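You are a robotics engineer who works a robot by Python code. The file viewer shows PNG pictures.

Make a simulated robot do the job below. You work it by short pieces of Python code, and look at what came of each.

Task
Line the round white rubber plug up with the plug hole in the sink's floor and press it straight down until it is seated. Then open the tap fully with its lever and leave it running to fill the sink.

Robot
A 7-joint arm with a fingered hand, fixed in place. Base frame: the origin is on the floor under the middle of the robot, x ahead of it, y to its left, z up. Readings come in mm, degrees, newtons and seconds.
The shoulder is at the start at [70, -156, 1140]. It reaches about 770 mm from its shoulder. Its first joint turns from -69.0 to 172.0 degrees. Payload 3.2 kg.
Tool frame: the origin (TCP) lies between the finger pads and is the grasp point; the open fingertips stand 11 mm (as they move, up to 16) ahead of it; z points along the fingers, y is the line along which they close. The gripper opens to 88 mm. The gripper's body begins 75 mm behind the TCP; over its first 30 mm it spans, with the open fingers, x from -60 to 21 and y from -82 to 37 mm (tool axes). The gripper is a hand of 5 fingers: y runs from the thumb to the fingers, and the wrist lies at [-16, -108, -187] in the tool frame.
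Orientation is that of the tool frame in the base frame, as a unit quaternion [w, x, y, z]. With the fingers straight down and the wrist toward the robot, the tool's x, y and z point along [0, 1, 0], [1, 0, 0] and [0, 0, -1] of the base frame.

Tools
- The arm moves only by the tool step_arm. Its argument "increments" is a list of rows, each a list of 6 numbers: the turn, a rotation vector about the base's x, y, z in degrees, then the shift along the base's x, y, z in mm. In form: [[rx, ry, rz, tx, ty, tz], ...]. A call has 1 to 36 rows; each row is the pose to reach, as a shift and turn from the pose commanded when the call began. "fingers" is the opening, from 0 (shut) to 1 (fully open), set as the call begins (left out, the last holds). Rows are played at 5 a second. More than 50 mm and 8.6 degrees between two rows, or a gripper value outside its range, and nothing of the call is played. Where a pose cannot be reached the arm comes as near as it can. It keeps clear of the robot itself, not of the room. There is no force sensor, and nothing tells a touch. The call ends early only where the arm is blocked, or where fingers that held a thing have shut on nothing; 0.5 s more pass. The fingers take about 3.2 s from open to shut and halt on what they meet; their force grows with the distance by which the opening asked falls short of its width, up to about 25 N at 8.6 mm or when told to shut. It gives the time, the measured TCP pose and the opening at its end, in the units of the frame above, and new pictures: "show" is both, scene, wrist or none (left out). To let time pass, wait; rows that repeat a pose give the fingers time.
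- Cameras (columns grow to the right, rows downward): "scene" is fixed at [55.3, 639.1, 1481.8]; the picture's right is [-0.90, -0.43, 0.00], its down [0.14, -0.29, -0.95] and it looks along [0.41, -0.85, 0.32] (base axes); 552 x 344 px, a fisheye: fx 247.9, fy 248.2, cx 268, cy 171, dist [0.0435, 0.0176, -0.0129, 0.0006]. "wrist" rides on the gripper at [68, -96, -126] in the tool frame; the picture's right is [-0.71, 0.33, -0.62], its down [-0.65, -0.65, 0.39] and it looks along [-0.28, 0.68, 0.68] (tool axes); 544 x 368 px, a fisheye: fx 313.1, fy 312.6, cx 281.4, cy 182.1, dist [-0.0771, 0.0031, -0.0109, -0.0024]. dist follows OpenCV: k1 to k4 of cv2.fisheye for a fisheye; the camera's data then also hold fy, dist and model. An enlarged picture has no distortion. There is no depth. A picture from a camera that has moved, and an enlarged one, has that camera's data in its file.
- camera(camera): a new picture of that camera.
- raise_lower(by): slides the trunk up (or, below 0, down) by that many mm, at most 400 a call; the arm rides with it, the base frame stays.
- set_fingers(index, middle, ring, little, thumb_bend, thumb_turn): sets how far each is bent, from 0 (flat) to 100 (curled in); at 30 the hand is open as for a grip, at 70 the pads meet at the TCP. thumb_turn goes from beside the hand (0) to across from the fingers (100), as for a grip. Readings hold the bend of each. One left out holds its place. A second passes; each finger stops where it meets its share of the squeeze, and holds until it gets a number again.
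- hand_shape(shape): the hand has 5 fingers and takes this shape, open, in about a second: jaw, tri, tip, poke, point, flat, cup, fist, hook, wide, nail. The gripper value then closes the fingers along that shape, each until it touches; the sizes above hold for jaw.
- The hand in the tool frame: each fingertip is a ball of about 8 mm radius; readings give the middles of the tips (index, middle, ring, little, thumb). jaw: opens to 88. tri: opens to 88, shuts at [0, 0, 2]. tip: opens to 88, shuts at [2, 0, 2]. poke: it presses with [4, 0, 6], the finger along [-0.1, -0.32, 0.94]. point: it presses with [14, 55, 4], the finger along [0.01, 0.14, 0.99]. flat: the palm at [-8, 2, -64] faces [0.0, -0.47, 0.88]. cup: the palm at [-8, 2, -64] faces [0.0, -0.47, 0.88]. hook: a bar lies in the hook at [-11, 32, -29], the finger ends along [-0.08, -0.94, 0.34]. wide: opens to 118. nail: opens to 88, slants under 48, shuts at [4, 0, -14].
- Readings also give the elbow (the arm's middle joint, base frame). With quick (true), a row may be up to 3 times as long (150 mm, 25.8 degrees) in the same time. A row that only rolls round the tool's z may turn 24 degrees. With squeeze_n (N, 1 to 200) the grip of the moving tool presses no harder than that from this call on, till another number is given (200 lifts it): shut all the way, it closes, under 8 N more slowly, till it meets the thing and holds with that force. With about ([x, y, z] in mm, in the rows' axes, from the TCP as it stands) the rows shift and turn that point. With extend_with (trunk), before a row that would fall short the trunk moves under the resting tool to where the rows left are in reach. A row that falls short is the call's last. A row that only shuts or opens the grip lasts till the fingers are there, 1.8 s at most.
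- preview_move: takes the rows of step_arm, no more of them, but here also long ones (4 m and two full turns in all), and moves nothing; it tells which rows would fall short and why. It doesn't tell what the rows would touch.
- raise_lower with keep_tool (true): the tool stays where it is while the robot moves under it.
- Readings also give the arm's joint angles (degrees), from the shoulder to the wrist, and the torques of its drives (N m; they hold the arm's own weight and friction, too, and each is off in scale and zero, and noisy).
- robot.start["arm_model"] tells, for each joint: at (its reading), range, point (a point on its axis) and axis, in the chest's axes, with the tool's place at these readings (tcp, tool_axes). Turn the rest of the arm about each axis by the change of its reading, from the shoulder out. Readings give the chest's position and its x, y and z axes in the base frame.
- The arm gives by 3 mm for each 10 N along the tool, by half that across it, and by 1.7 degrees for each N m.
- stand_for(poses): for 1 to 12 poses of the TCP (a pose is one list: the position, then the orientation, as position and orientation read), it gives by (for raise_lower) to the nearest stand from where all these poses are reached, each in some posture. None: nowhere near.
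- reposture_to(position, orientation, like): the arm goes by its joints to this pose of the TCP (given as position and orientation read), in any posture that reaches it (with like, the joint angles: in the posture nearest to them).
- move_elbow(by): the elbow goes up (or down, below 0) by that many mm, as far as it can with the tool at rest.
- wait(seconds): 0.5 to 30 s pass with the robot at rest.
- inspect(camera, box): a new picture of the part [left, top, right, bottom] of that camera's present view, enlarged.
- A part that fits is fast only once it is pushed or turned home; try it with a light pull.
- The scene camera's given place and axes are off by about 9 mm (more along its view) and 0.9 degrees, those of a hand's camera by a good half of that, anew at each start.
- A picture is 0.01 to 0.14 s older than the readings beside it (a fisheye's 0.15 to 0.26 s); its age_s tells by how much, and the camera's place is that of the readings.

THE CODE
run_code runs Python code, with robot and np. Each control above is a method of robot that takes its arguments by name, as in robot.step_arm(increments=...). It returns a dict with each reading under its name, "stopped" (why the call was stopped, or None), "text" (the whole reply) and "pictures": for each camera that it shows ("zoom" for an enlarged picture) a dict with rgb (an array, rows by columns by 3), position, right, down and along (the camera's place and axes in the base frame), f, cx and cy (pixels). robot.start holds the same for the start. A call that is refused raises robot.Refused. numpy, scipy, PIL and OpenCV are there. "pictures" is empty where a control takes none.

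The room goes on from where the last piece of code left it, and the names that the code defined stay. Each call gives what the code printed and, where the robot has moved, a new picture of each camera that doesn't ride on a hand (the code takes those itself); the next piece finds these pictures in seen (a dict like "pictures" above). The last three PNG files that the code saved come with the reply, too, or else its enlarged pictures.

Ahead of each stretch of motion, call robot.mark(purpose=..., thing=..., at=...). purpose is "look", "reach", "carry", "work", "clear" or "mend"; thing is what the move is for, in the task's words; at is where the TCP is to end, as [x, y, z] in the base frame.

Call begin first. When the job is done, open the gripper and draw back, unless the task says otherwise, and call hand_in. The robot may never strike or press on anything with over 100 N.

Request:
begin()

```text
The code runs in /workdir/runs/start0.
time_s: 0.0
position: [262.7, -369.1, 1130.8]
orientation: [0.0, 0.707, 0.707, 0.0]
width: 87.7
shape: jaw
bend: [30.0, 30.0, 30.0, 30.0, 30.0, 98.0]
fingertips: [[8.4, 49.6, -1.0], [-9.6, 52.1, 3.2], [-28.4, 51.3, -0.9], [-45.8, 46.4, -19.8], [-0.1, -53.3, 2.1]]
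joint angles: [123.4, 124.6, 110.8, 126.5, -77.6, -103.0, 3.7]
joint torques: [0.28, -4.19, 3.81, -0.67, -0.06, 1.19, 0.01]
elbow: [-34.7, -375.6, 1081.4]
trunk travel left (down, up): [-765.0, 75.0]
chest position: [-0.8, -2.0, 1139.6]
chest axes: [[1.0, -0.0004, 0.0005], [0.0004, 1.0, 0.0019], [-0.0005, -0.0019, 1.0]]
at 0 s; pictures: scene
```

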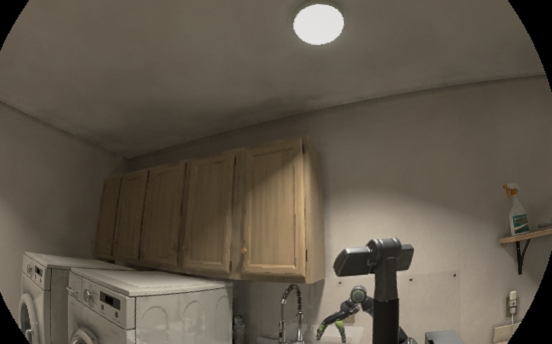

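```python
from PIL import Image
import json
print({k:(v if k not in('pictures','text') else None) for k,v in robot.start.items()})
w=robot.camera(camera='wrist')
p=w['pictures']['wrist']
print({k:v for k,v in p.items() if k!='rgb'})
Image.fromarray(p['rgb']).resize((1088,736),Image.LANCZOS).save('w0.png')
z=robot.inspect(camera='scene',box=[230,230,410,344])
print(z['text'])
Image.fromarray(z['pictures']['zoom']['rgb']).save('z0.png')
```

```text
{'stopped': None, 'text': None, 'time_s': 0.0, 'position': [262.7, -369.1, 1130.8], 'orientation': [0.0, 0.707, 0.707, 0.0], 'width': 87.7, 'shape': 'jaw', 'bend': [30.0, 30.0, 30.0, 30.0, 30.0, 98.0], 'fingertips': [[8.4, 49.6, -1.0], [-9.6, 52.1, 3.2], [-28.4, 51.3, -0.9], [-45.8, 46.4, -19.8], [-0.1, -53.3, 2.1]], 'joint angles': [123.4, 124.6, 110.8, 126.5, -77.6, -103.0, 3.7], 'joint torques': [0.28, -4.19, 3.81, -0.67, -0.06, 1.19, 0.01], 'elbow': [-34.7, -375.6, 1081.4], 'trunk travel left (down, up)': [-765.0, 75.0], 'chest position': [-0.8, -2.0, 1139.6], 'chest axes': [[1.0, -0.0004, 0.0005], [0.0004, 1.0, 0.0019], [-0.0005, -0.0019, 1.0]], 'pictures': None, 'arm_model': {'at': [123.42, 124.56, 110.78, 126.51, -77.59, -103.0, 3.71], 'range': [[-66.0, 170.0], [-23.0, 147.0], [-147.0, 147.0], [2.0, 144.0], [-164.0, 164.0], [-115.0, 115.0], [-172.0, 172.0]], 'point': [[70.6, -87.9, 0.4], [70.6, -153.5, 0.5], [35.3, -215.0, -22.7], [-34.5, -373.2, -56.4], [24.3, -394.4, 22.6], [156.3, -381.0, 179.8], [189.4, -381.2, 135.9]], 'axis': [[0.0, -1.0, 0.0019], [0.5504, -0.0016, -0.8349], [-0.4736, -0.8241, -0.3106], [-0.7585, 0.2024, 0.6194], [0.6416, 0.0651, 0.7643], [0.0513, -0.9978, 0.0419], [0.6014, -0.0026, -0.7989]], 'slides': [False, False, False, False, False, False, False], 'tcp': [264.0, -365.4, -7.1], 'tool_axes': [[0.0003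, 1.0, -0.003], [1.0, -0.0003, -0.0005], [-0.0005, -0.003, -1.0]]}}
{'position': array([ 166.5, -301.2, 1258.5]), 'right': array([ 0.3323, -0.7078,  0.6234]), 'down': array([-0.6536, -0.6493, -0.3888]), 'along': array([ 0.6799, -0.2782, -0.6784]), 'f': 313.1, 'cx': 281.4, 'cy': 182.1, 'fy': 312.6, 'dist': array([-0.0771,  0.0031, -0.0109, -0.0024]), 'model': 'fisheye', 'age_s': 0.24}
2.39 times; it has an f, cx and cy of its own
at 0 s; pictures: w0.png, z0.png
```

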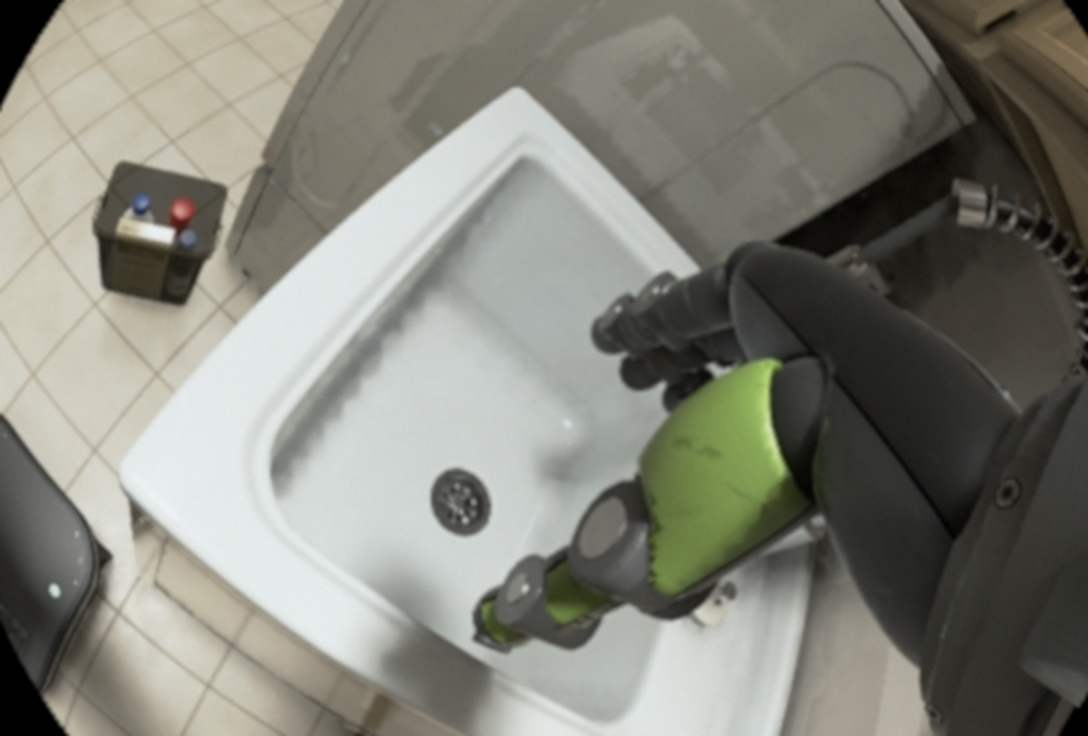

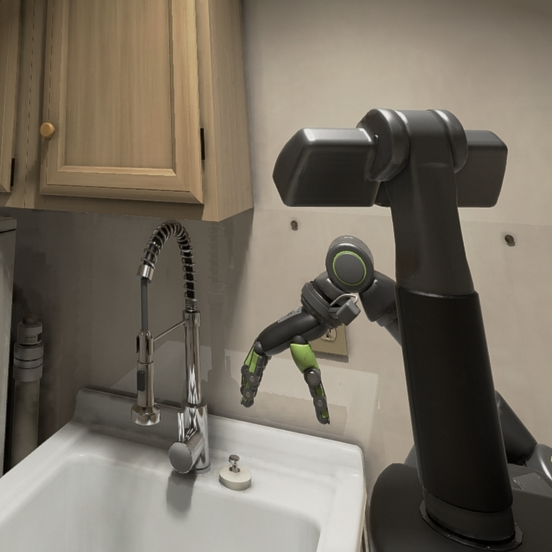

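```python
def info(p): return {k:(np.round(v,4).tolist() if isinstance(v,np.ndarray) else v) for k,v in p.items() if k!='rgb'}
W0=p
Z0=z['pictures']['zoom']; print(info(Z0), Z0['rgb'].shape)
print(info(robot.start['pictures']['scene']))
def insp(cam,box,name=None):
    r=robot.inspect(camera=cam,box=box); q=r['pictures']['zoom']; print(r['text'],info(q),q['rgb'].shape)
    if name: Image.fromarray(q['rgb']).save(name)
    return q
Z1=insp('scene',[270,300,350,344],'z1.png')
Z2=insp('wrist',[320,265,400,345],'z2.png')
Z3=insp('wrist',[200,220,260,280],'z3.png')
```

```text
{'position': [55.3, 639.1, 1481.8], 'right': [-0.9012, -0.4334, 0.0], 'down': [0.1392, -0.2896, -0.947], 'along': [0.4104, -0.8534, 0.3213], 'f': 592.8, 'cx': 106.3, 'cy': -67.4, 'age_s': 0.231} (552, 552, 3)
{'position': [55.3, 639.1, 1481.8], 'right': [-0.9012, -0.4334, 0.0], 'down': [0.1392, -0.2896, -0.947], 'along': [0.4104, -0.8534, 0.3213], 'f': 247.9, 'cx': 268.0, 'cy': 171.0, 'fy': 248.2, 'dist': [0.0435, 0.0176, -0.0129, 0.0006], 'model': 'fisheye', 'age_s': 0.231}
5.70 times; it has an f, cx and cy of its own {'position': [55.3, 639.1, 1481.8], 'right': [-0.9012, -0.4334, 0.0], 'down': [0.1392, -0.2896, -0.947], 'along': [0.4104, -0.8534, 0.3213], 'f': 1412.9, 'cx': -12.8, 'cy': -717.3, 'age_s': 0.231} (552, 552, 3)
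4.79 times; it has an f, cx and cy of its own {'position': [166.5, -301.2, 1258.5], 'right': [0.3323, -0.7078, 0.6234], 'down': [-0.6536, -0.6493, -0.3888], 'along': [0.6799, -0.2782, -0.6784], 'f': 1499.5, 'cx': -171.4, 'cy': -412.2, 'age_s': 0.24} (544, 544, 3)
6.48 times; it has an f, cx and cy of its own {'position': [166.5, -301.2, 1258.5], 'right': [0.3323, -0.7078, 0.6234], 'down': [-0.6536, -0.6493, -0.3888], 'along': [0.6799, -0.2782, -0.6784], 'f': 2029.3, 'cx': 624.9, 'cy': -193.8, 'age_s': 0.24} (544, 544, 3)
at 0 s; pictures: z1.png, z2.png, z3.png
```

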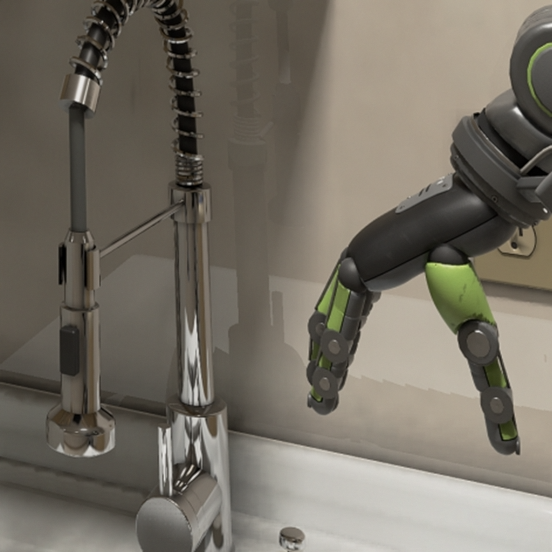

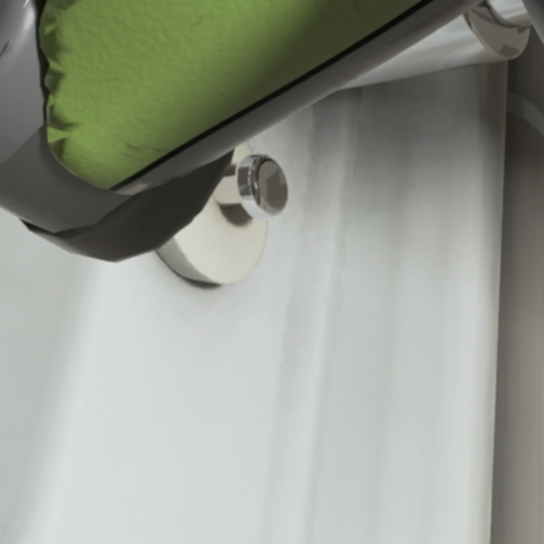

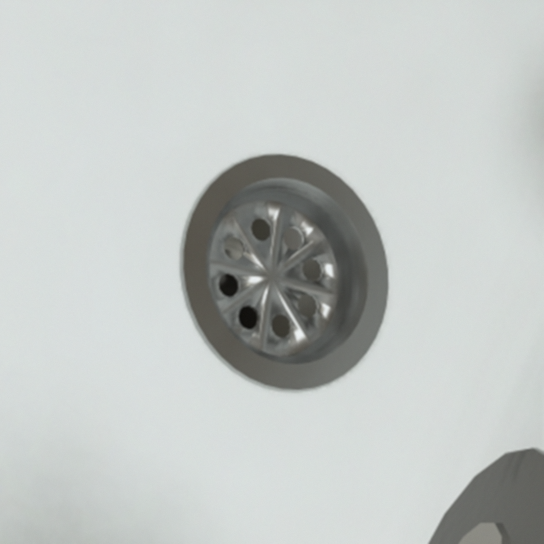

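```python
for i,b in enumerate([[270,334,340,344],[240,334,360,344],[150,330,390,344]]):
    try: globals()['S%d'%i]=insp('scene',b,'s%d.png'%i)
    except Exception as e: print(b,e)
```

```text
6.58 times; it has an f, cx and cy of its own {'position': [55.3, 639.1, 1481.8], 'right': [-0.9012, -0.4334, 0.0], 'down': [0.1392, -0.2896, -0.947], 'along': [0.4104, -0.8534, 0.3213], 'f': 1630.4, 'cx': -15.6, 'cy': -1016.3, 'age_s': 0.231} (552, 552, 3)
3.80 times; it has an f, cx and cy of its own {'position': [55.3, 639.1, 1481.8], 'right': [-0.9012, -0.4334, 0.0], 'down': [0.1392, -0.2896, -0.947], 'along': [0.4104, -0.8534, 0.3213], 'f': 943.1, 'cx': 124.3, 'cy': -480.8, 'age_s': 0.231} (552, 552, 3)
1.82 times; it has an f, cx and cy of its own {'position': [55.3, 639.1, 1481.8], 'right': [-0.9012, -0.4334, 0.0], 'down': [0.1392, -0.2896, -0.947], 'along': [0.4104, -0.8534, 0.3213], 'f': 450.5, 'cx': 270.5, 'cy': -87.2, 'age_s': 0.231} (552, 552, 3)
at 0 s; pictures: s0.png, s1.png, s2.png
```

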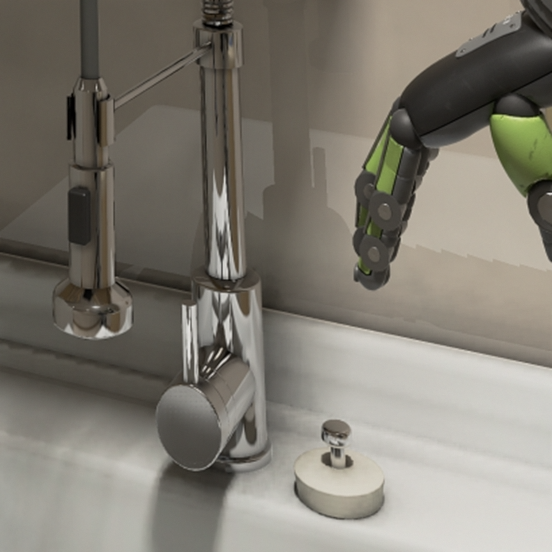

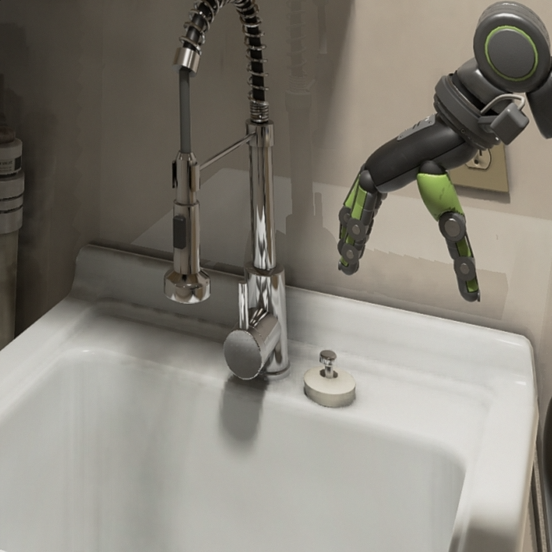

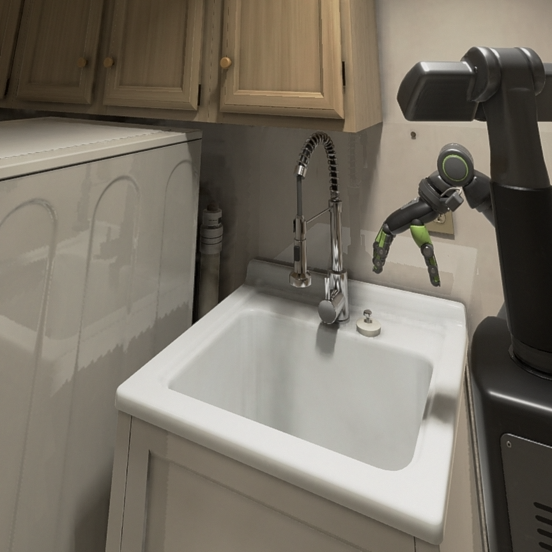

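```python
import cv2
from scipy.spatial.transform import Rotation as Rot
def ray(p,uv):
    u,v=uv
    if p.get('model')=='fisheye':
        K=np.array([[p['f'],0,p['cx']],[0,p['fy'],p['cy']],[0,0,1.]])
        x,y=cv2.fisheye.undistortPoints(np.array([[[u,v]]],float),K,np.array(p['dist'],float))[0,0]
    else:
        x=(u-p['cx'])/p['f']; y=(v-p['cy'])/p.get('fy',p['f'])
    d=x*np.array(p['right'])+y*np.array(p['down'])+np.array(p['along'])
    return np.array(p['position'],float), d/np.linalg.norm(d)
def proj(p,X):
    d=np.array(X,float)-np.array(p['position'])
    c=np.array([d@p['right'],d@p['down'],d@p['along']])
    if p.get('model')=='fisheye':
        r=np.hypot(c[0],c[1]); th=np.arctan2(r,c[2]); k=p['dist']
        td=th*(1+k[0]*th**2+k[1]*th**4+k[2]*th**6+k[3]*th**8)
        return np.array([p['cx']+p['f']*td*c[0]/r,p['cy']+p['fy']*td*c[1]/r])
    return np.array([p['cx']+p['f']*c[0]/c[2],p['cy']+p['f']*c[1]/c[2]])
def tri(*obs):
    A=np.zeros((3,3));b=np.zeros(3);rs=[ray(p,uv) for p,uv in obs]
    for o,d in rs:
        M=np.eye(3)-np.outer(d,d);A+=M;b+=M@o
    X=np.linalg.solve(A,b)
    return np.round(X,1),[round(float(np.linalg.norm(np.cross(X-o,d))),1) for o,d in rs]
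def onz(p,uv,z):
    o,d=ray(p,uv); return np.round(o+d*(z-o[2])/d[2],1)
def Rq(q): return Rot.from_quat([q[1],q[2],q[3],q[0]]).as_matrix()
def tips(r): return np.array(r['position'])+np.array(r['fingertips'])@Rq(r['orientation']).T
print('knob',tri((S0,(336,427)),(Z2,(271,184))))
T=tips(robot.start)
for t in T: print(t,proj(Z1,t),proj(W0,t)*2)
# sink corners
print('front-left corner', tri((S2,(117,390)),(W0,(517/2,88/2))))
print('front-right corner', tri((S2,(441,523)),(W0,(122/2,470/2))))
print('inner front-left', tri((S2,(168,386)),(W0,(524/2,153/2))))
print('inner back right', tri((S2,(432,362)),(W0,(612/2,720/2))))
for z_ in (600,650,700,750): print(z_,onz(Z3,(285,271),z_), np.linalg.norm(onz(Z3,(258,157),z_)-onz(Z3,(310,388),z_)))
```

```text
knob (array([ 434.6, -692.1,  913.8]), [5.6, 5.6])
[ 312.3 -360.7 1131.8] [323.96791889 379.2418229 ] [598.69038304 341.29707932]
[ 314.8 -378.7 1127.6] [327.18964436 375.74357489] [629.28677742 376.82645378]
[ 314.  -397.5 1131.7] [334.86320035 356.87974625] [673.17173572 408.76986565]
[ 309.1 -414.9 1150.6] [346.36475465 312.91533499] [743.44025286 431.38348669]
[ 209.4 -369.2 1128.7] [507.04460343 412.35779437] [485.26626137 642.31889125]
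front-left corner (array([ 807.6, -239.4,  895.1]), [5.1, 5.1])
front-right corner (array([ 222.9, -237.6,  884.9]), [7.3, 7.3])
inner front-left (array([ 733.1, -301.7,  885.9]), [2.6, 2.6])
inner back right (array([ 284.2, -645.3,  866.5]), [5.3, 5.3])
600 [ 524.9 -534.1  600. ] 87.11658854661374
650 [ 497.7 -516.4  650. ] 80.54023839050882
700 [ 470.5 -498.7  700. ] 73.89350445066196
750 [ 443.3 -481.   750. ] 67.31715977371599
at 0 s; pictures: none, as the robot has not moved
```

```python
A1=insp('scene',[310,315,355,344],'a1.png')
A2=insp('wrist',[380,60,544,224],'a2.png')
A3=insp('wrist',[220,130,400,340],'a3.png')
for t in T: print(t,proj(A1,t),proj(A3,t))
```

```text
8.31 times; it has an f, cx and cy of its own {'position': [55.3, 639.1, 1481.8], 'right': [-0.9012, -0.4334, 0.0], 'down': [0.1392, -0.2896, -0.947], 'along': [0.4104, -0.8534, 0.3213], 'f': 2059.2, 'cx': -358.5, 'cy': -1264.2, 'age_s': 0.231} (552, 552, 3)
1.52 times; it has an f, cx and cy of its own {'position': [166.5, -301.2, 1258.5], 'right': [0.3323, -0.7078, 0.6234], 'down': [-0.6536, -0.6493, -0.3888], 'along': [0.6799, -0.2782, -0.6784], 'f': 477.3, 'cx': -158.3, 'cy': 386.5, 'age_s': 0.24} (544, 544, 3)
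2.19 times; it has an f, cx and cy of its own {'position': [166.5, -301.2, 1258.5], 'right': [0.3323, -0.7078, 0.6234], 'down': [-0.6536, -0.6493, -0.3888], 'along': [0.6799, -0.2782, -0.6784], 'f': 687.1, 'cx': 191.2, 'cy': 123.2, 'age_s': 0.24} (544, 544, 3)
[ 312.3 -360.7 1131.8] [132.31498944 333.93073942] [230.65581676  97.98157802]
[ 314.8 -378.7 1127.6] [137.01042231 328.83229486] [264.50484774 137.14353528]
[ 314.  -397.5 1131.7] [148.19407755 301.3396231 ] [314.13899318 172.92413061]
[ 309.1 -414.9 1150.6] [164.95676465 237.26465979] [397.54332389 200.06568869]
[ 209.4 -369.2 1128.7] [399.13607289 382.19488298] [ 97.67370775 459.22189367]
at 0 s; pictures: a1.png, a2.png, a3.png
```

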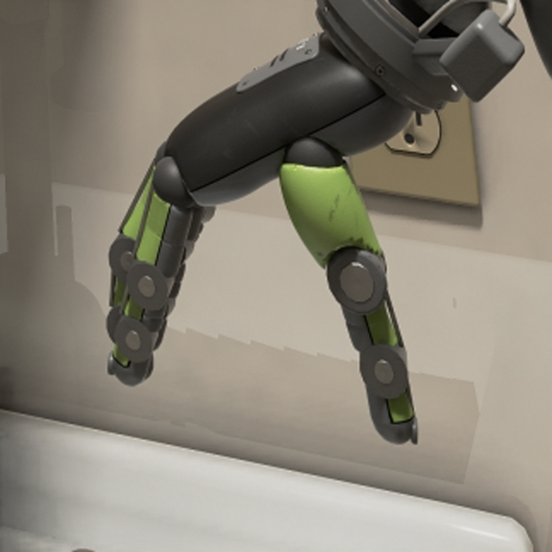

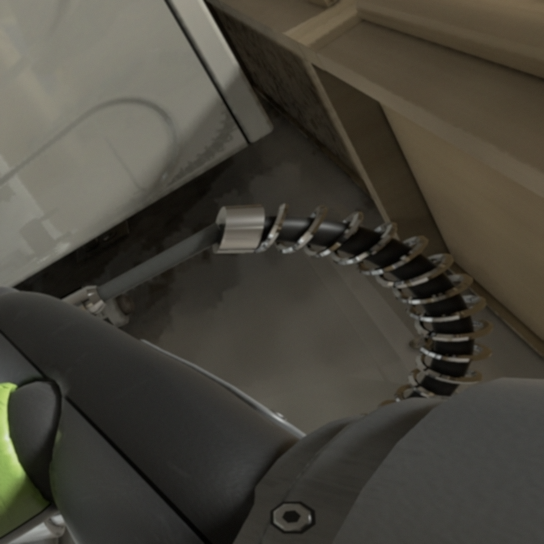

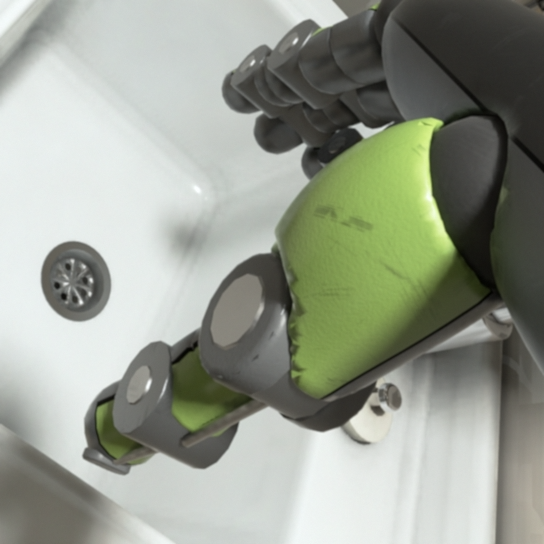

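```python
from scipy.optimize import least_squares
# every picture is tagged with its camera; corrections are in the camera's own axes
for q in (Z0,Z1,S0,S1,S2,A1): q['cam']='scene'
for q in (W0,Z2,Z3,A2,A3): q['cam']='wrist'
def insp(cam,box,name=None):
    r=robot.inspect(camera=cam,box=[int(round(b)) for b in box]); q=r['pictures']['zoom']; q['cam']=cam
    if name: Image.fromarray(q['rgb']).save(name)
    return q
CAL={'scene':np.zeros(6),'wrist':np.zeros(6)}
def cor(p,cal=None):
    c=(cal or CAL)[p['cam']]
    M=np.array([p['right'],p['down'],p['along']],float).T
    M2=M@Rot.from_rotvec(np.radians(c[3:])).as_matrix()
    q=dict(p); q['position']=np.array(p['position'])+M@c[:3]; q['right'],q['down'],q['along']=M2.T
    return q
known=[(A1,(396,425),T[4],1.5),(A1,(133,367),T[0],1.5),
       (A3,(243,91),T[0],1.0),(A3,(276,131),T[1],1.0),(A3,(324,165),T[2],1.2),(A3,(117,436),T[4],2.5)]
feat={'knob':[(S0,(336,427),.7),(Z2,(271,184),.5)],
      'collar':[(Z1,(80.5,91),1.5),(A2,(241,229),1.5)],
      'fl':[(S2,(117,392),6),(W0,(517/2,88/2),6)],
      'fr':[(S2,(441,523),6),(W0,(122/2,470/2),6)]}
def rerr(p,uv,X,cal):
    o,d=ray(cor(p,cal),uv); e=(X-o)-d*((X-o)@d); return e
def BA(verbose=True):
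    global CAL,PT
    names=list(feat)
    x0=np.concatenate([CAL['scene'],CAL['wrist']]+[tri(*[(cor(p),uv) for p,uv,s in feat[n]])[0] for n in names])
    def res(x):
        cal={'scene':x[:6],'wrist':x[6:12]}
        r=[x[:6]/np.array([5,5,8,.55,.55,.55]),x[6:12]/np.array([3,3,4,.32,.32,.32])]
        for p,uv,X,s in known: r.append(rerr(p,uv,X,cal)/s)
        for i,n in enumerate(names):
            for p,uv,s in feat[n]: r.append(rerr(p,uv,x[12+3*i:15+3*i],cal)/s)
        return np.concatenate(r)
    s=least_squares(res,x0); x=s.x; sd=np.sqrt(np.diag(np.linalg.inv(s.jac.T@s.jac)))
    CAL={'scene':x[:6],'wrist':x[6:12]}; PT={n:x[12+3*i:15+3*i] for i,n in enumerate(names)}
    if verbose:
        print('cal',np.round(x[:12],2),'cost',round(s.cost,1))
        for i,n in enumerate(names): print(n,np.round(PT[n],1),'sd',np.round(sd[12+3*i:15+3*i],1),[round(float(np.linalg.norm(rerr(p,uv,PT[n],CAL))),1) for p,uv,_ in feat[n]])
        print('known',[round(float(np.linalg.norm(rerr(p,uv,X,CAL))),1) for p,uv,X,_ in known])
BA()
def ony(p,uv,y):
    o,d=ray(p,uv); return np.round(o+d*(y-o[1])/d[1],1)
def onx(p,uv,x):
    o,d=ray(p,uv); return np.round(o+d*(x-o[0])/d[0],1)
ky=PT['knob'][1]
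print('plug top centre',ony(cor(S0),(339,473),ky),'L/R',ony(cor(S0),(295,470),ky),ony(cor(S0),(384,478),ky))
print('front top',ony(cor(S0),(340,497),ky+28),'front bottom',ony(cor(S0),(342,519),ky+26))
B1=insp('scene',[290,343,335,344],'b1.png')
```

```text
cal [ 0.34 -2.68  5.84  0.16 -0.25 -0.54 -3.67  1.95 -4.62 -0.03 -0.01 -0.08] cost 5.6
knob [ 422.1 -674.5  931.4] sd [3.3 6.4 4.1] [0.0, 0.0]
collar [ 522.8 -500.9 1250.7] sd [3.7 3.3 2.1] [1.1, 1.1]
fl [ 796.2 -237.8  900.6] sd [9.8 6.3 7.6] [2.4, 2.4]
fr [ 216.9 -237.6  899.6] sd [4.7 5.8 7.8] [4.9, 4.9]
known [2.2, 1.2, 0.3, 0.4, 0.3, 0.5]
plug top centre [ 421.6 -674.5  906.9] L/R [ 451.5 -674.5  902.6] [ 391.7 -674.5  910.2]
front top [ 413.9 -646.5  906.8] front bottom [ 413.9 -648.5  894.7]
at 0 s; pictures: b1.png
```

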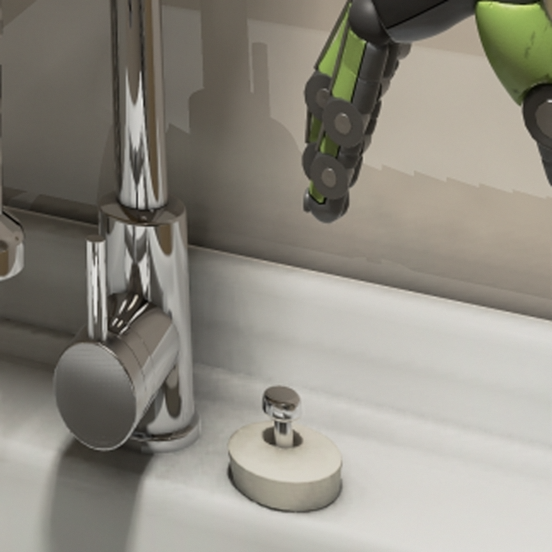

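```python
b=cor(B1)
print('tap base', onz(b,(152,432),895), onz(b,(202,435),895), onz(b,(155,453),895))
print('back lip foot', onz(b,(350,410),895), onz(b,(540,460),895), 'top', ony(b,(350,285),-790))
w=cor(Z2)
print('wrist: lip foot', onz(w,(290,330),895), onz(w,(275,540),895),onz(w,(335,330),900),' lip top', [onz(w,(497,330),z_) for z_ in (940,960,980)])
print('wrist: column shoulder', tri((w,(500,25)),(b,(160,212))))
s1=cor(S1)
print('spout head', ony(s1,(187,295),-501), ony(s1,(164,285),-501),ony(s1,(210,285),-501))
print('brace', ony(s1,(200,166),-515), ony(s1,(250,138),-670))
s2=cor(S2)
print('arch top',ony(s2,(318,134),-590))
for uv in [(168,386),(243,310),(432,362),(408,468),(250,285),(465,325)]: print(uv,onz(s2,uv,895))
w0=cor(W0)
for uv in [(524,153),(272,460),(612,720),(330,570),(470,650),(400,280)]: print(uv,onz(w0,(uv[0]/2,uv[1]/2),890))
z3=cor(Z3)
for z_ in (600,620,640,660,680): print(z_,onz(z3,(285,271),z_), np.linalg.norm(onz(z3,(258,157),z_)-onz(z3,(310,388),z_)), np.linalg.norm(onz(z3,(266,180),z_)-onz(z3,(306,362),z_)))
print('cabinet corner', [ony(s2,(345,132),y_) for y_ in (-450,-500,-550)], ony(s2,(383,122),-800))
a2=cor(A2)
print(tri((s2,(345,132)),(a2,(544,210))))
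```

```text
tap base [ 499.3 -690.1  895. ] [ 474.1 -699.5  895. ] [ 491.4 -670.4  895. ]
back lip foot [ 408.2 -762.6  895. ] [ 306.3 -757.4  895. ] top [ 410.9 -790.   942.3]
wrist: lip foot [ 406.6 -736.7  895. ] [ 339.8 -742.1  895. ] [ 415.5 -754.4  900. ]  lip top [array([ 432.2, -790.7,  940. ]), array([ 415.1, -759.8,  960. ]), array([ 398.1, -728.9,  980. ])]
wrist: column shoulder (array([ 498.3, -713.5,  987.3]), [0.3, 0.3])
spout head [ 524.8 -501.  1027.6] [ 551.6 -501.  1031.9] [ 498.2 -501.  1041. ]
brace [ 513.4 -515.  1144. ] [ 507.1 -670.  1136.8]
arch top [ 508.1 -590.  1322.3]
(168, 386) [ 723.3 -300.3  895. ]
(243, 310) [ 734.4 -621.5  895. ]
(432, 362) [ 270.8 -615.4  895. ]
(408, 468) [ 269.6 -315.6  895. ]
(250, 285) [ 784.8 -753.4  895. ]
(465, 325) [ 217.4 -806.2  895. ]
(524, 153) [ 724.8 -299.4  890. ]
(272, 460) [ 297.5 -306.8  890. ]
(612, 720) [ 276.7 -623.5  890. ]
(330, 570) [ 263.4 -374.9  890. ]
(470, 650) [ 271.5 -484.   890. ]
(400, 280) [ 477.4 -297.2  890. ]
600 [ 518.8 -531.9  600. ] 87.11739206381237 68.73077913133245
620 [ 508.  -524.8  620. ] 84.43044474595636 66.60945878777277
640 [ 497.1 -517.7  640. ] 81.88491924646439 64.48813844421313
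660 [ 486.2 -510.6  660. ] 79.19797977221384 62.366818100653525
680 [ 475.4 -503.5  680. ] 76.51104495430704 60.386919113331146
cabinet corner [array([ 391.8, -450. , 1349.3]), array([ 407.2, -500. , 1343. ]), array([ 422.7, -550. , 1336.7])] [ 384.4 -800.  1338.7]
(array([ 410. , -494.1, 1335.3]), [9.3, 9.3])
at 0 s; pictures: none, as the robot has not moved
```

```python
R0=np.array([[0,1,0],[1,0,0],[0,0,-1.]]).T
def Rz(a): return Rot.from_euler('z',a,degrees=True).as_matrix()
def quat(R):
    q=Rot.from_matrix(R).as_quat(); return [float(q[3]),float(q[0]),float(q[1]),float(q[2])]
CMD={'p':np.array(robot.start['position'],float),'R':R0.copy()}
def rows_of(poses):
    return [np.concatenate([np.degrees(Rot.from_matrix(R@CMD['R'].T).as_rotvec()),np.array(p)-CMD['p']]).round(3).tolist() for p,R in poses]
from scipy.interpolate import PchipInterpolator
def path(wps,v=35,w=6.5,nmin=2):
    P=np.array([CMD['p']]+[np.array(p,float) for p,R in wps]); Rs=[CMD['R']]+[R for p,R in wps]
    V=np.array([Rot.from_matrix(R@CMD['R'].T).as_rotvec() for R in Rs])
    seg=[max(np.linalg.norm(P[i+1]-P[i])/v,np.degrees(Rot.from_matrix(Rs[i+1]@Rs[i].T).magnitude())/w,1e-3) for i in range(len(P)-1)]
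    s=np.concatenate([[0],np.cumsum(seg)]); f=PchipInterpolator(s,np.hstack([P,V]))
    n=max(nmin,int(np.ceil(s[-1]*1.3)))
    t=np.arange(1,n+1)/n; e=0.45*t+0.55*(3*t**2-2*t**3)
    return [(x[:3],Rot.from_rotvec(x[3:]).as_matrix()@CMD['R']) for x in f(e*s[-1])]
def rep(r):
    print({k:r[k] for k in ('stopped','time_s','position','orientation','width','bend','joint angles','joint torques','elbow','chest position')})
def play(poses,**kw):
    global LAST
    r=robot.step_arm(increments=rows_of(poses),**kw); LAST=r
    if r['stopped'] is None: CMD['p'],CMD['R']=np.array(poses[-1][0],float),poses[-1][1]
    else: print(r['text'])
    rep(r); print('meas-cmd',np.round(np.array(r['position'])-CMD['p'],1),np.round(np.degrees(Rot.from_matrix(Rq(r['orientation'])@CMD['R'].T).as_rotvec()),2))
    return r
Rg=Rz(-70)@R0; Rh=Rz(-45)@R0
pv=robot.preview_move(increments=rows_of([([415,-665,1005],Rg),([422,-675,926],Rg),([420,-670,980],Rg),([400,-540,960],Rz(-55)@R0),([470,-520,780],Rh),([500,-520,655],Rh)]))
print(pv['text'])
print(robot.stand_for(poses=[[422,-675,926]+quat(Rg),[500,-520,645]+quat(Rh)])['text'])
```

```text
every row is in reach
fingertips at the last pose, as now bent (base frame): [[542.0, -548.0, 657.0], [530.0, -563.0, 653.0], [517.0, -575.0, 657.0], [501.0, -585.0, 676.0], [463.0, -482.0, 654.0]]
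by: -100.0
at 0 s; pictures: scene
```

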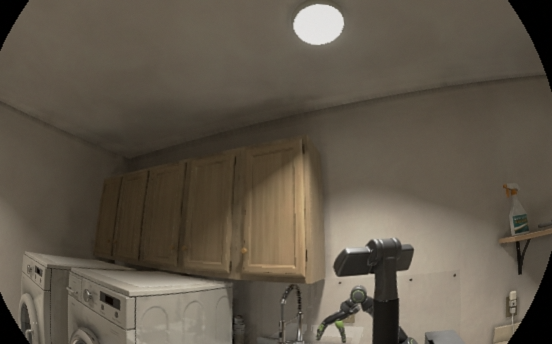

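```python
robot.mark(purpose='reach',thing='round white rubber plug',at=[422,-675,927])
r=robot.hand_shape(shape='tri'); print(r['fingertips'],r['bend'])
r=play(path([([345,-540,1065],Rz(-45)@R0),([415,-668,985],Rg)]),fingers=0.55,show='wrist')
print(r['fingertips'])
def wpic(name=None):
    q=robot.camera(camera='wrist')['pictures']['wrist']; q['cam']='wrist'
    if name: Image.fromarray(q['rgb']).resize((1088,736),Image.LANCZOS).save(name)
    return q
W1=wpic('w1.png'); R1=r
C1=insp('scene',[280,338,345,344],'c1.png')
C2=insp('scene',[230,330,400,344],'c2.png')
```

```text
[[9.6, 49.9, -0.4], [-9.6, 52.1, 3.2], [-28.1, -5.6, -44.1], [-42.6, -6.9, -48.1], [-0.1, -53.3, 2.1]] [30.0, 30.0, 93.0, 92.0, 30.0, 98.0]
{'stopped': None, 'time_s': 5.3, 'position': [416.0, -666.8, 985.3], 'orientation': [0.0, 0.985, 0.174, -0.001], 'width': 47.2, 'bend': [48.0, 48.0, 95.0, 96.0, 49.0, 100.0], 'joint angles': [102.3, 86.9, 83.7, 59.1, -118.4, -68.4, 45.8], 'joint torques': [6.43, -2.45, 5.21, 0.32, -0.8, 0.72, 0.06], 'elbow': [111.5, -401.2, 1144.3], 'chest position': [0.1, -3.2, 1139.6]}
meas-cmd [1.  1.2 0.3] [-0.02  0.11  0.04]
[[9.4, 31.9, 2.6], [-9.2, 31.6, 2.9], [-27.7, -4.7, -47.5], [-41.8, -7.0, -52.2], [0.1, -33.1, 2.4]]
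at 5 s; pictures: scene, w1.png, c1.png, c2.png
```

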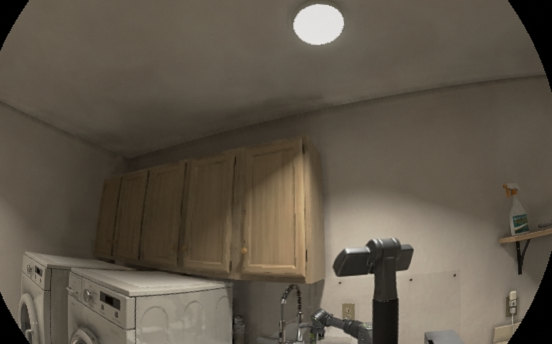

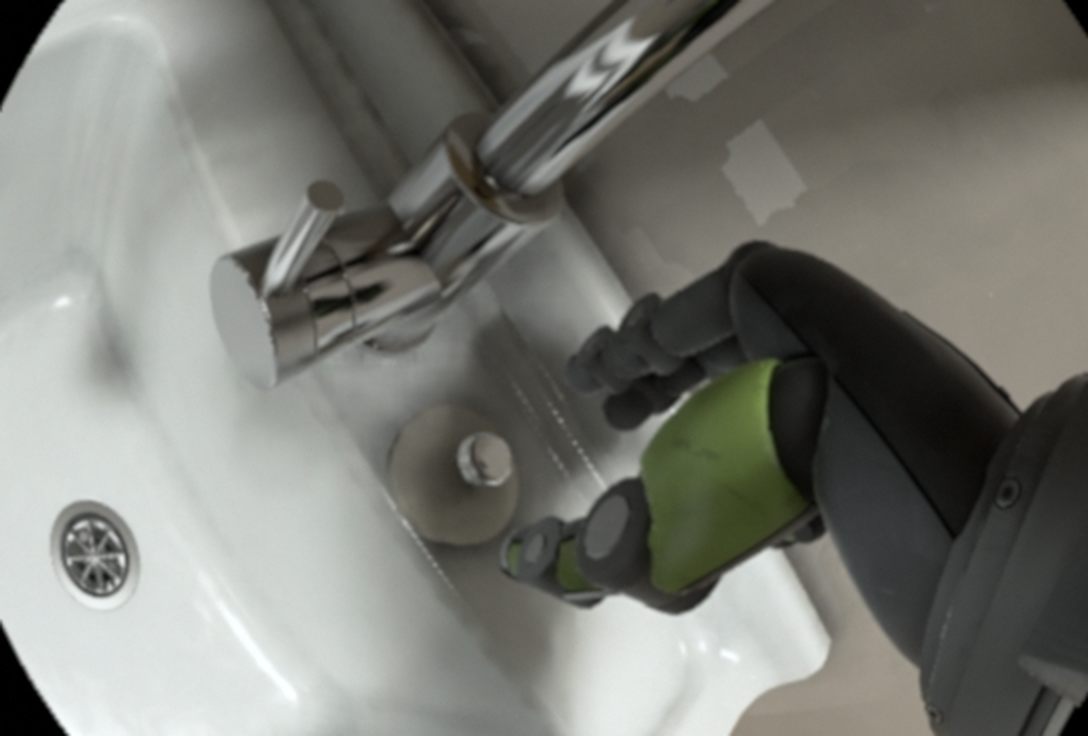

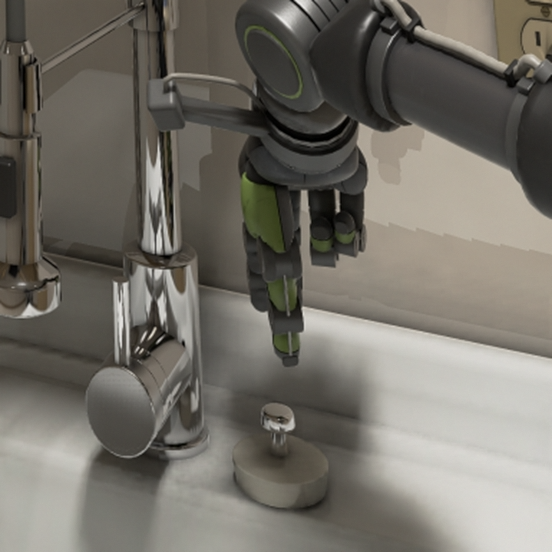

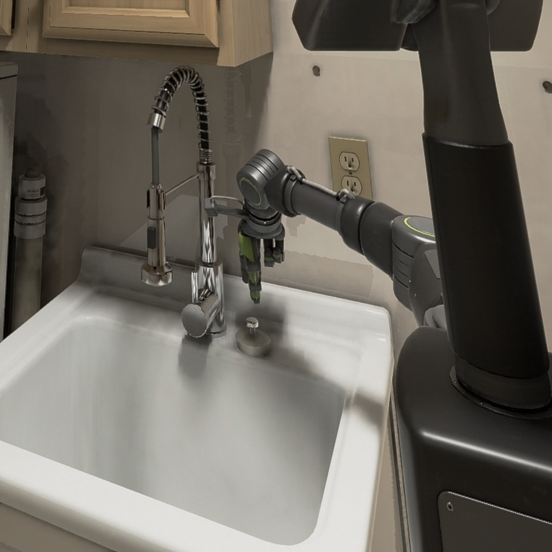

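```python
D1=insp('wrist',[190,160,330,300],'d1.png')
D2=insp('wrist',[10,240,86,316],'d2.png')
D3=insp('wrist',[95,70,235,210],'d3.png')
T1=tips(R1)
for t in T1[[0,1,4]]: print(t,proj(cor(D1),t),proj(cor(C1),t))
print(proj(cor(D1),PT['knob']))
```

```text
[ 435.75515411 -693.54974943  982.67040086] [397.66354909  84.08974017] [259.39627482 296.50137836]
[ 418.17752028 -699.64051926  982.40712942] [467.20342361 151.88058374] [288.66926057 298.85195298]
[ 404.74889685 -635.66983954  982.91132092] [301.77760606 430.73053363] [284.74782497 344.36014823]
[215.73104307 280.03013494]
at 5 s; pictures: d1.png, d2.png, d3.png
```

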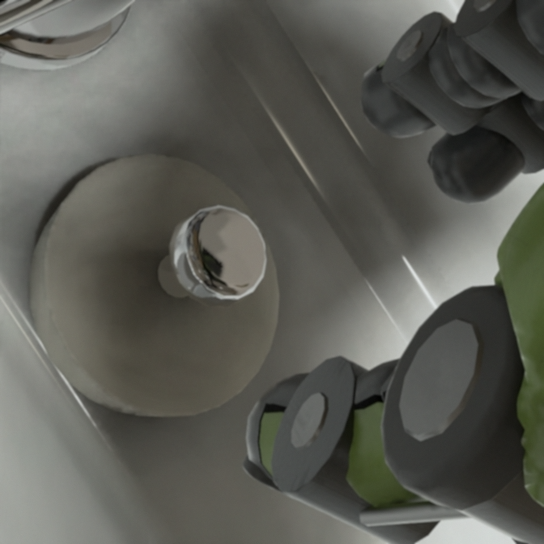

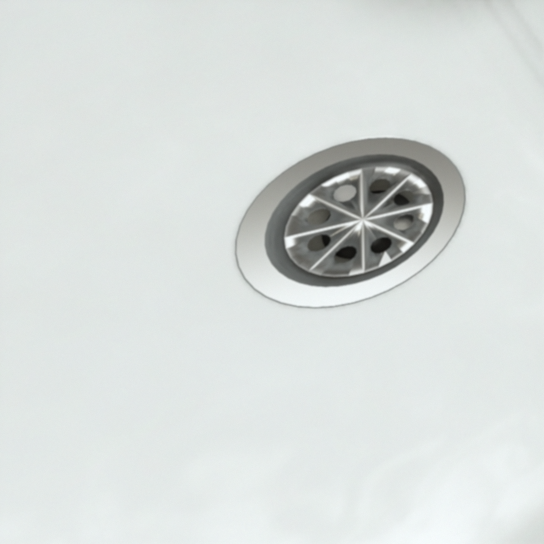

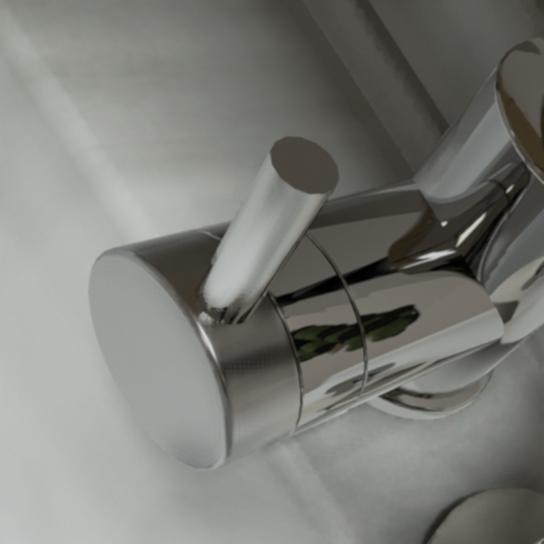

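```python
feat['knob']=[(B1,(281.5,394),.7),(Z2,(271,184),.6),(D1,(231,250),.4)]
feat['plugc']=[(B1,(286,451),1.),(D1,(162,285),1.2)]
feat['ring']=[(Z3,(284.5,272),.8),(D2,(350.5,223),.8)]
feat['strainer']=[(Z3,(272,278),.6),(D2,(362,219),.6)]
feat['levertop']=[(B1,(96,239),.7),(D3,(305,165),.4)]
feat['drumface']=[(B1,(91,396),1),(D3,(158,360),1)]
known+= [(D1,(394,100),T1[0],1.),(D1,(464,167),T1[1],1.),(D1,(288,440),T1[4],2.),(C1,(287,353),T1[4],1.5)]
BA()
def fitcircle(P):
    P=np.array(P)[:,:2]; A=np.c_[2*P,np.ones(len(P))]; s=np.linalg.lstsq(A,(P**2).sum(1),rcond=None)[0]
    r=np.sqrt(s[2]+s[0]**2+s[1]**2); return s[:2].round(1),round(2*r,1),np.round(np.linalg.norm(P-s[:2],axis=1)-r,1)
d=cor(D1)
print('plug top',fitcircle([onz(d,uv,PT['plugc'][2]) for uv in [(150,154),(215,180),(279,295),(250,377),(170,416),(100,398),(47,320),(47,250),(85,178)]]))
for i,t in enumerate(T1[[0,1,4]]): print(t,proj(cor(D1),t),proj(cor(C1),t))
E1=insp('wrist',[218,205,268,255],'e1.png')
```

```text
cal [ 0.98 -1.73  3.09  0.35 -0.23 -0.43 -4.66 -0.46 -6.74 -0.41  0.32 -0.36] cost 18.7
knob [ 425.  -682.9  930.3] sd [0.5 1.4 1.4] [0.3, 0.4, 0.1]
collar [ 522.2 -499.3 1253.2] sd [3.2 3.2 1.7] [0.7, 0.7]
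fl [ 799.  -240.1  899.7] sd [9.2 6.1 7.1] [1.2, 1.2]
fr [ 217.  -238.   899.3] sd [4.6 5.7 7.7] [4.2, 4.2]
plugc [ 424.4 -680.8  906.9] sd [1.  2.3 2.1] [0.7, 1.0]
ring [ 506.3 -528.8  622.2] sd [2.  1.6 3.5] [0.8, 0.8]
strainer [ 507.9 -531.7  608.3] sd [2.  1.6 3.3] [0.5, 0.5]
levertop [ 507.  -627.1 1003.1] sd [1.2 2.1 2. ] [0.1, 0.0]
drumface [ 509.3 -621.5  936.3] sd [1.2 2.2 2.2] [0.7, 0.7]
known [2.0, 1.4, 1.6, 1.3, 1.6, 0.8, 1.8, 1.8, 2.0, 2.4]
plug top (array([ 425.2, -681.8]), np.float64(58.3), array([ 0.3, -0.2,  0.7, -0.7, -0.6,  0.8,  0.6, -0.7, -0.3]))
[ 435.75515411 -693.54974943  982.67040086] [396.16617982  90.35957412] [260.65413412 300.34206261]
[ 418.17752028 -699.64051926  982.40712942] [464.41907105 157.3686154 ] [289.9328576  302.62697187]
[ 404.74889685 -635.66983954  982.91132092] [301.30014116 434.75702543] [286.02319095 347.99239942]
at 5 s; pictures: e1.png
```

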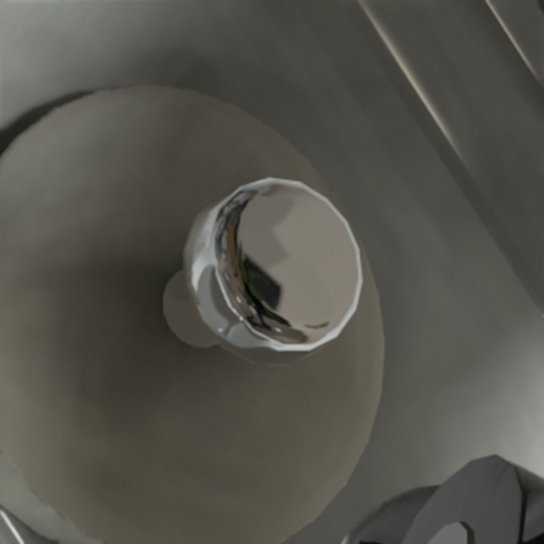

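```python
CMD['p']=np.array(R1['position'],float)
robot.mark(purpose='reach',thing='round white rubber plug',at=[425,-682,929])
r=play(path([([424,-680,955],Rg),([425,-682,929.5],Rg)],v=14),show='wrist'); R2=r
W2=wpic('w2.png'); T2=tips(R2)
F1=insp('wrist',[205,165,335,295],'f1.png')
F2=insp('scene',[285,343,340,344],'f2.png')
for t in list(T2[[0,1,4]])+[PT['knob']]: print(t,proj(cor(F1),t),proj(cor(F2),t))
```

```text
{'stopped': None, 'time_s': 6.9, 'position': [425.9, -683.3, 930.4], 'orientation': [0.0, 0.985, 0.174, 0.0], 'width': 47.2, 'bend': [48.0, 48.0, 95.0, 96.0, 49.0, 100.0], 'joint angles': [95.3, 81.4, 78.0, 48.7, -110.6, -57.2, 45.6], 'joint torques': [6.32, -1.62, 4.31, -0.85, -0.57, 0.95, 0.0], 'elbow': [133.2, -397.6, 1138.7], 'chest position': [0.3, -3.4, 1139.6]}
meas-cmd [ 0.9 -1.3  0.9] [0.   0.   0.04]
[ 445.66030269 -710.04883993  927.8       ] [367.38107443  81.09358781] [255.25965632 371.1431034 ]
[ 428.08322341 -716.1395118   927.5       ] [442.79448006 155.2004652 ] [290.00351343 374.1437069 ]
[ 414.65361134 -652.16900673  928.        ] [262.79971111 465.18826387] [285.13359547 433.99091089]
[ 425.00635364 -682.92635804  930.29401531] [357.90028058 269.19416007] [279.96145565 396.79151844]
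at 7 s; pictures: scene, w2.png, f1.png, f2.png
```

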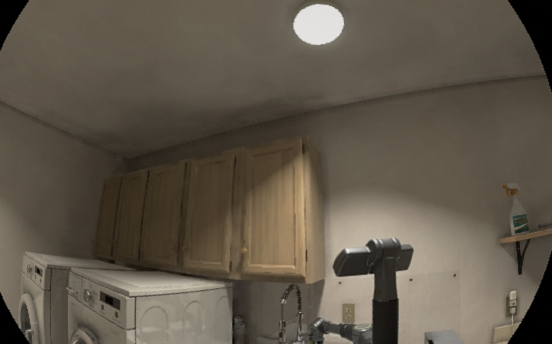

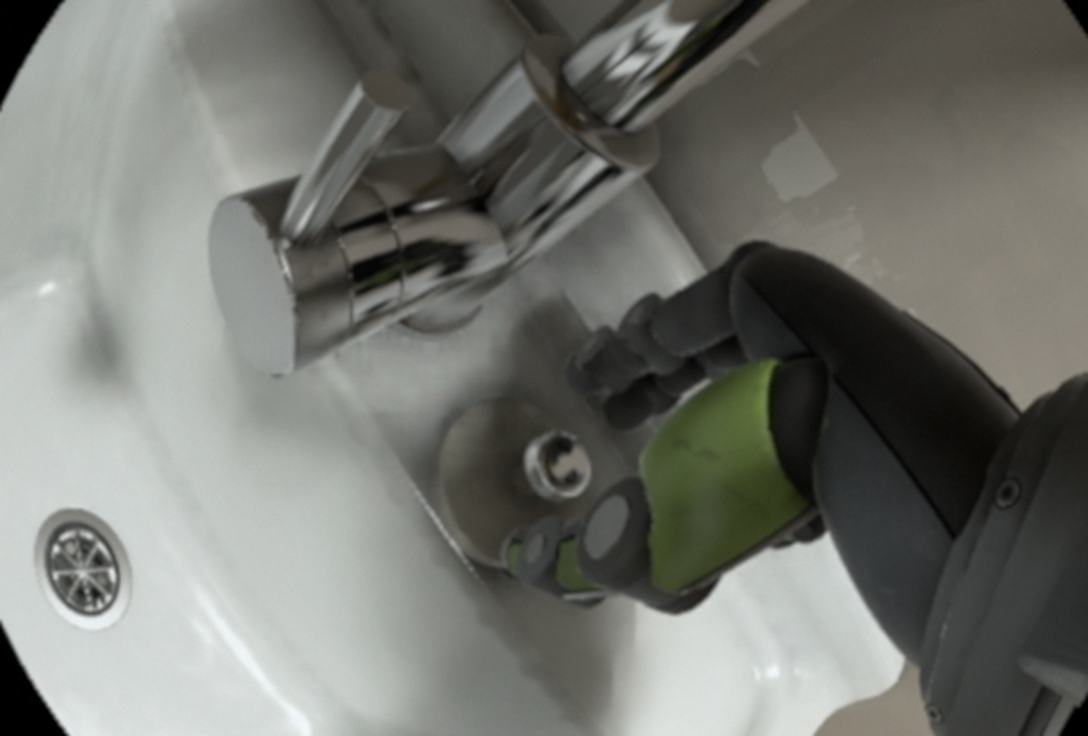

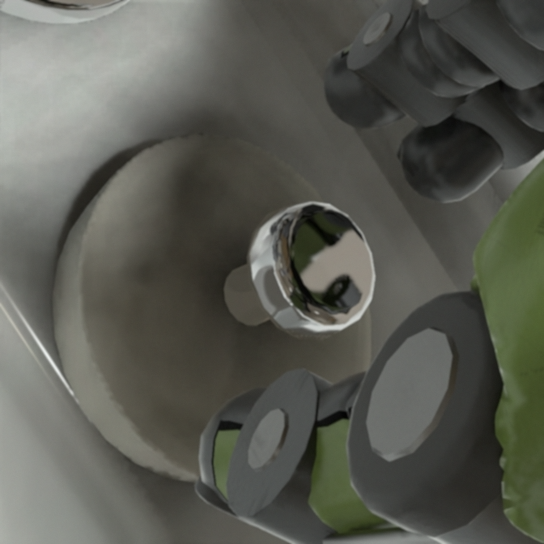

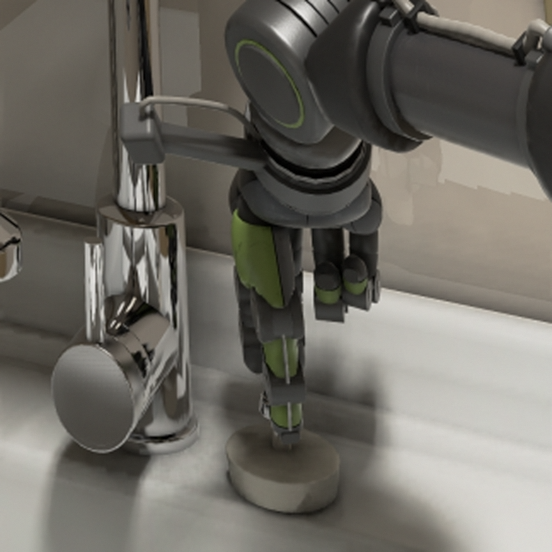

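```python
F3=insp('wrist',[95,25,235,190],'f3.png')
F4=insp('wrist',[10,250,76,320],'f4.png')
F5=insp('wrist',[255,205,305,255],'f5.png')
for n in ('levertop','drumface'): print(n,proj(cor(F3),PT[n]))
for n in ('ring','strainer'): print(n,proj(cor(F4),PT[n]))
for q,r_ in ((W0,robot.start),(W1,R1),(W2,R2)):
    R=Rq(r_['orientation']); print(R.T@(q['position']-np.array(r_['position'])), R.T@q['along'], R.T@q['right'])
```

```text
levertop [413.51733645 113.98325705]
drumface [207.15695932 404.3285218 ]
ring [331.32974358 233.69657131]
strainer [343.51236258 227.00263101]
[  67.9  -96.2 -127.7] [-0.2782  0.6799  0.6784] [-0.7078  0.3323 -0.6234]
[  67.09540091  -98.31878197 -127.09816792] [-0.27879234  0.67936359  0.678814  ] [-0.70847206  0.33176758 -0.62292165]
[  67.28371956  -96.06186071 -125.2       ] [-0.27989655  0.67761553  0.6801    ] [-0.70817598  0.33249622 -0.6228    ]
at 7 s; pictures: f3.png, f4.png, f5.png
```

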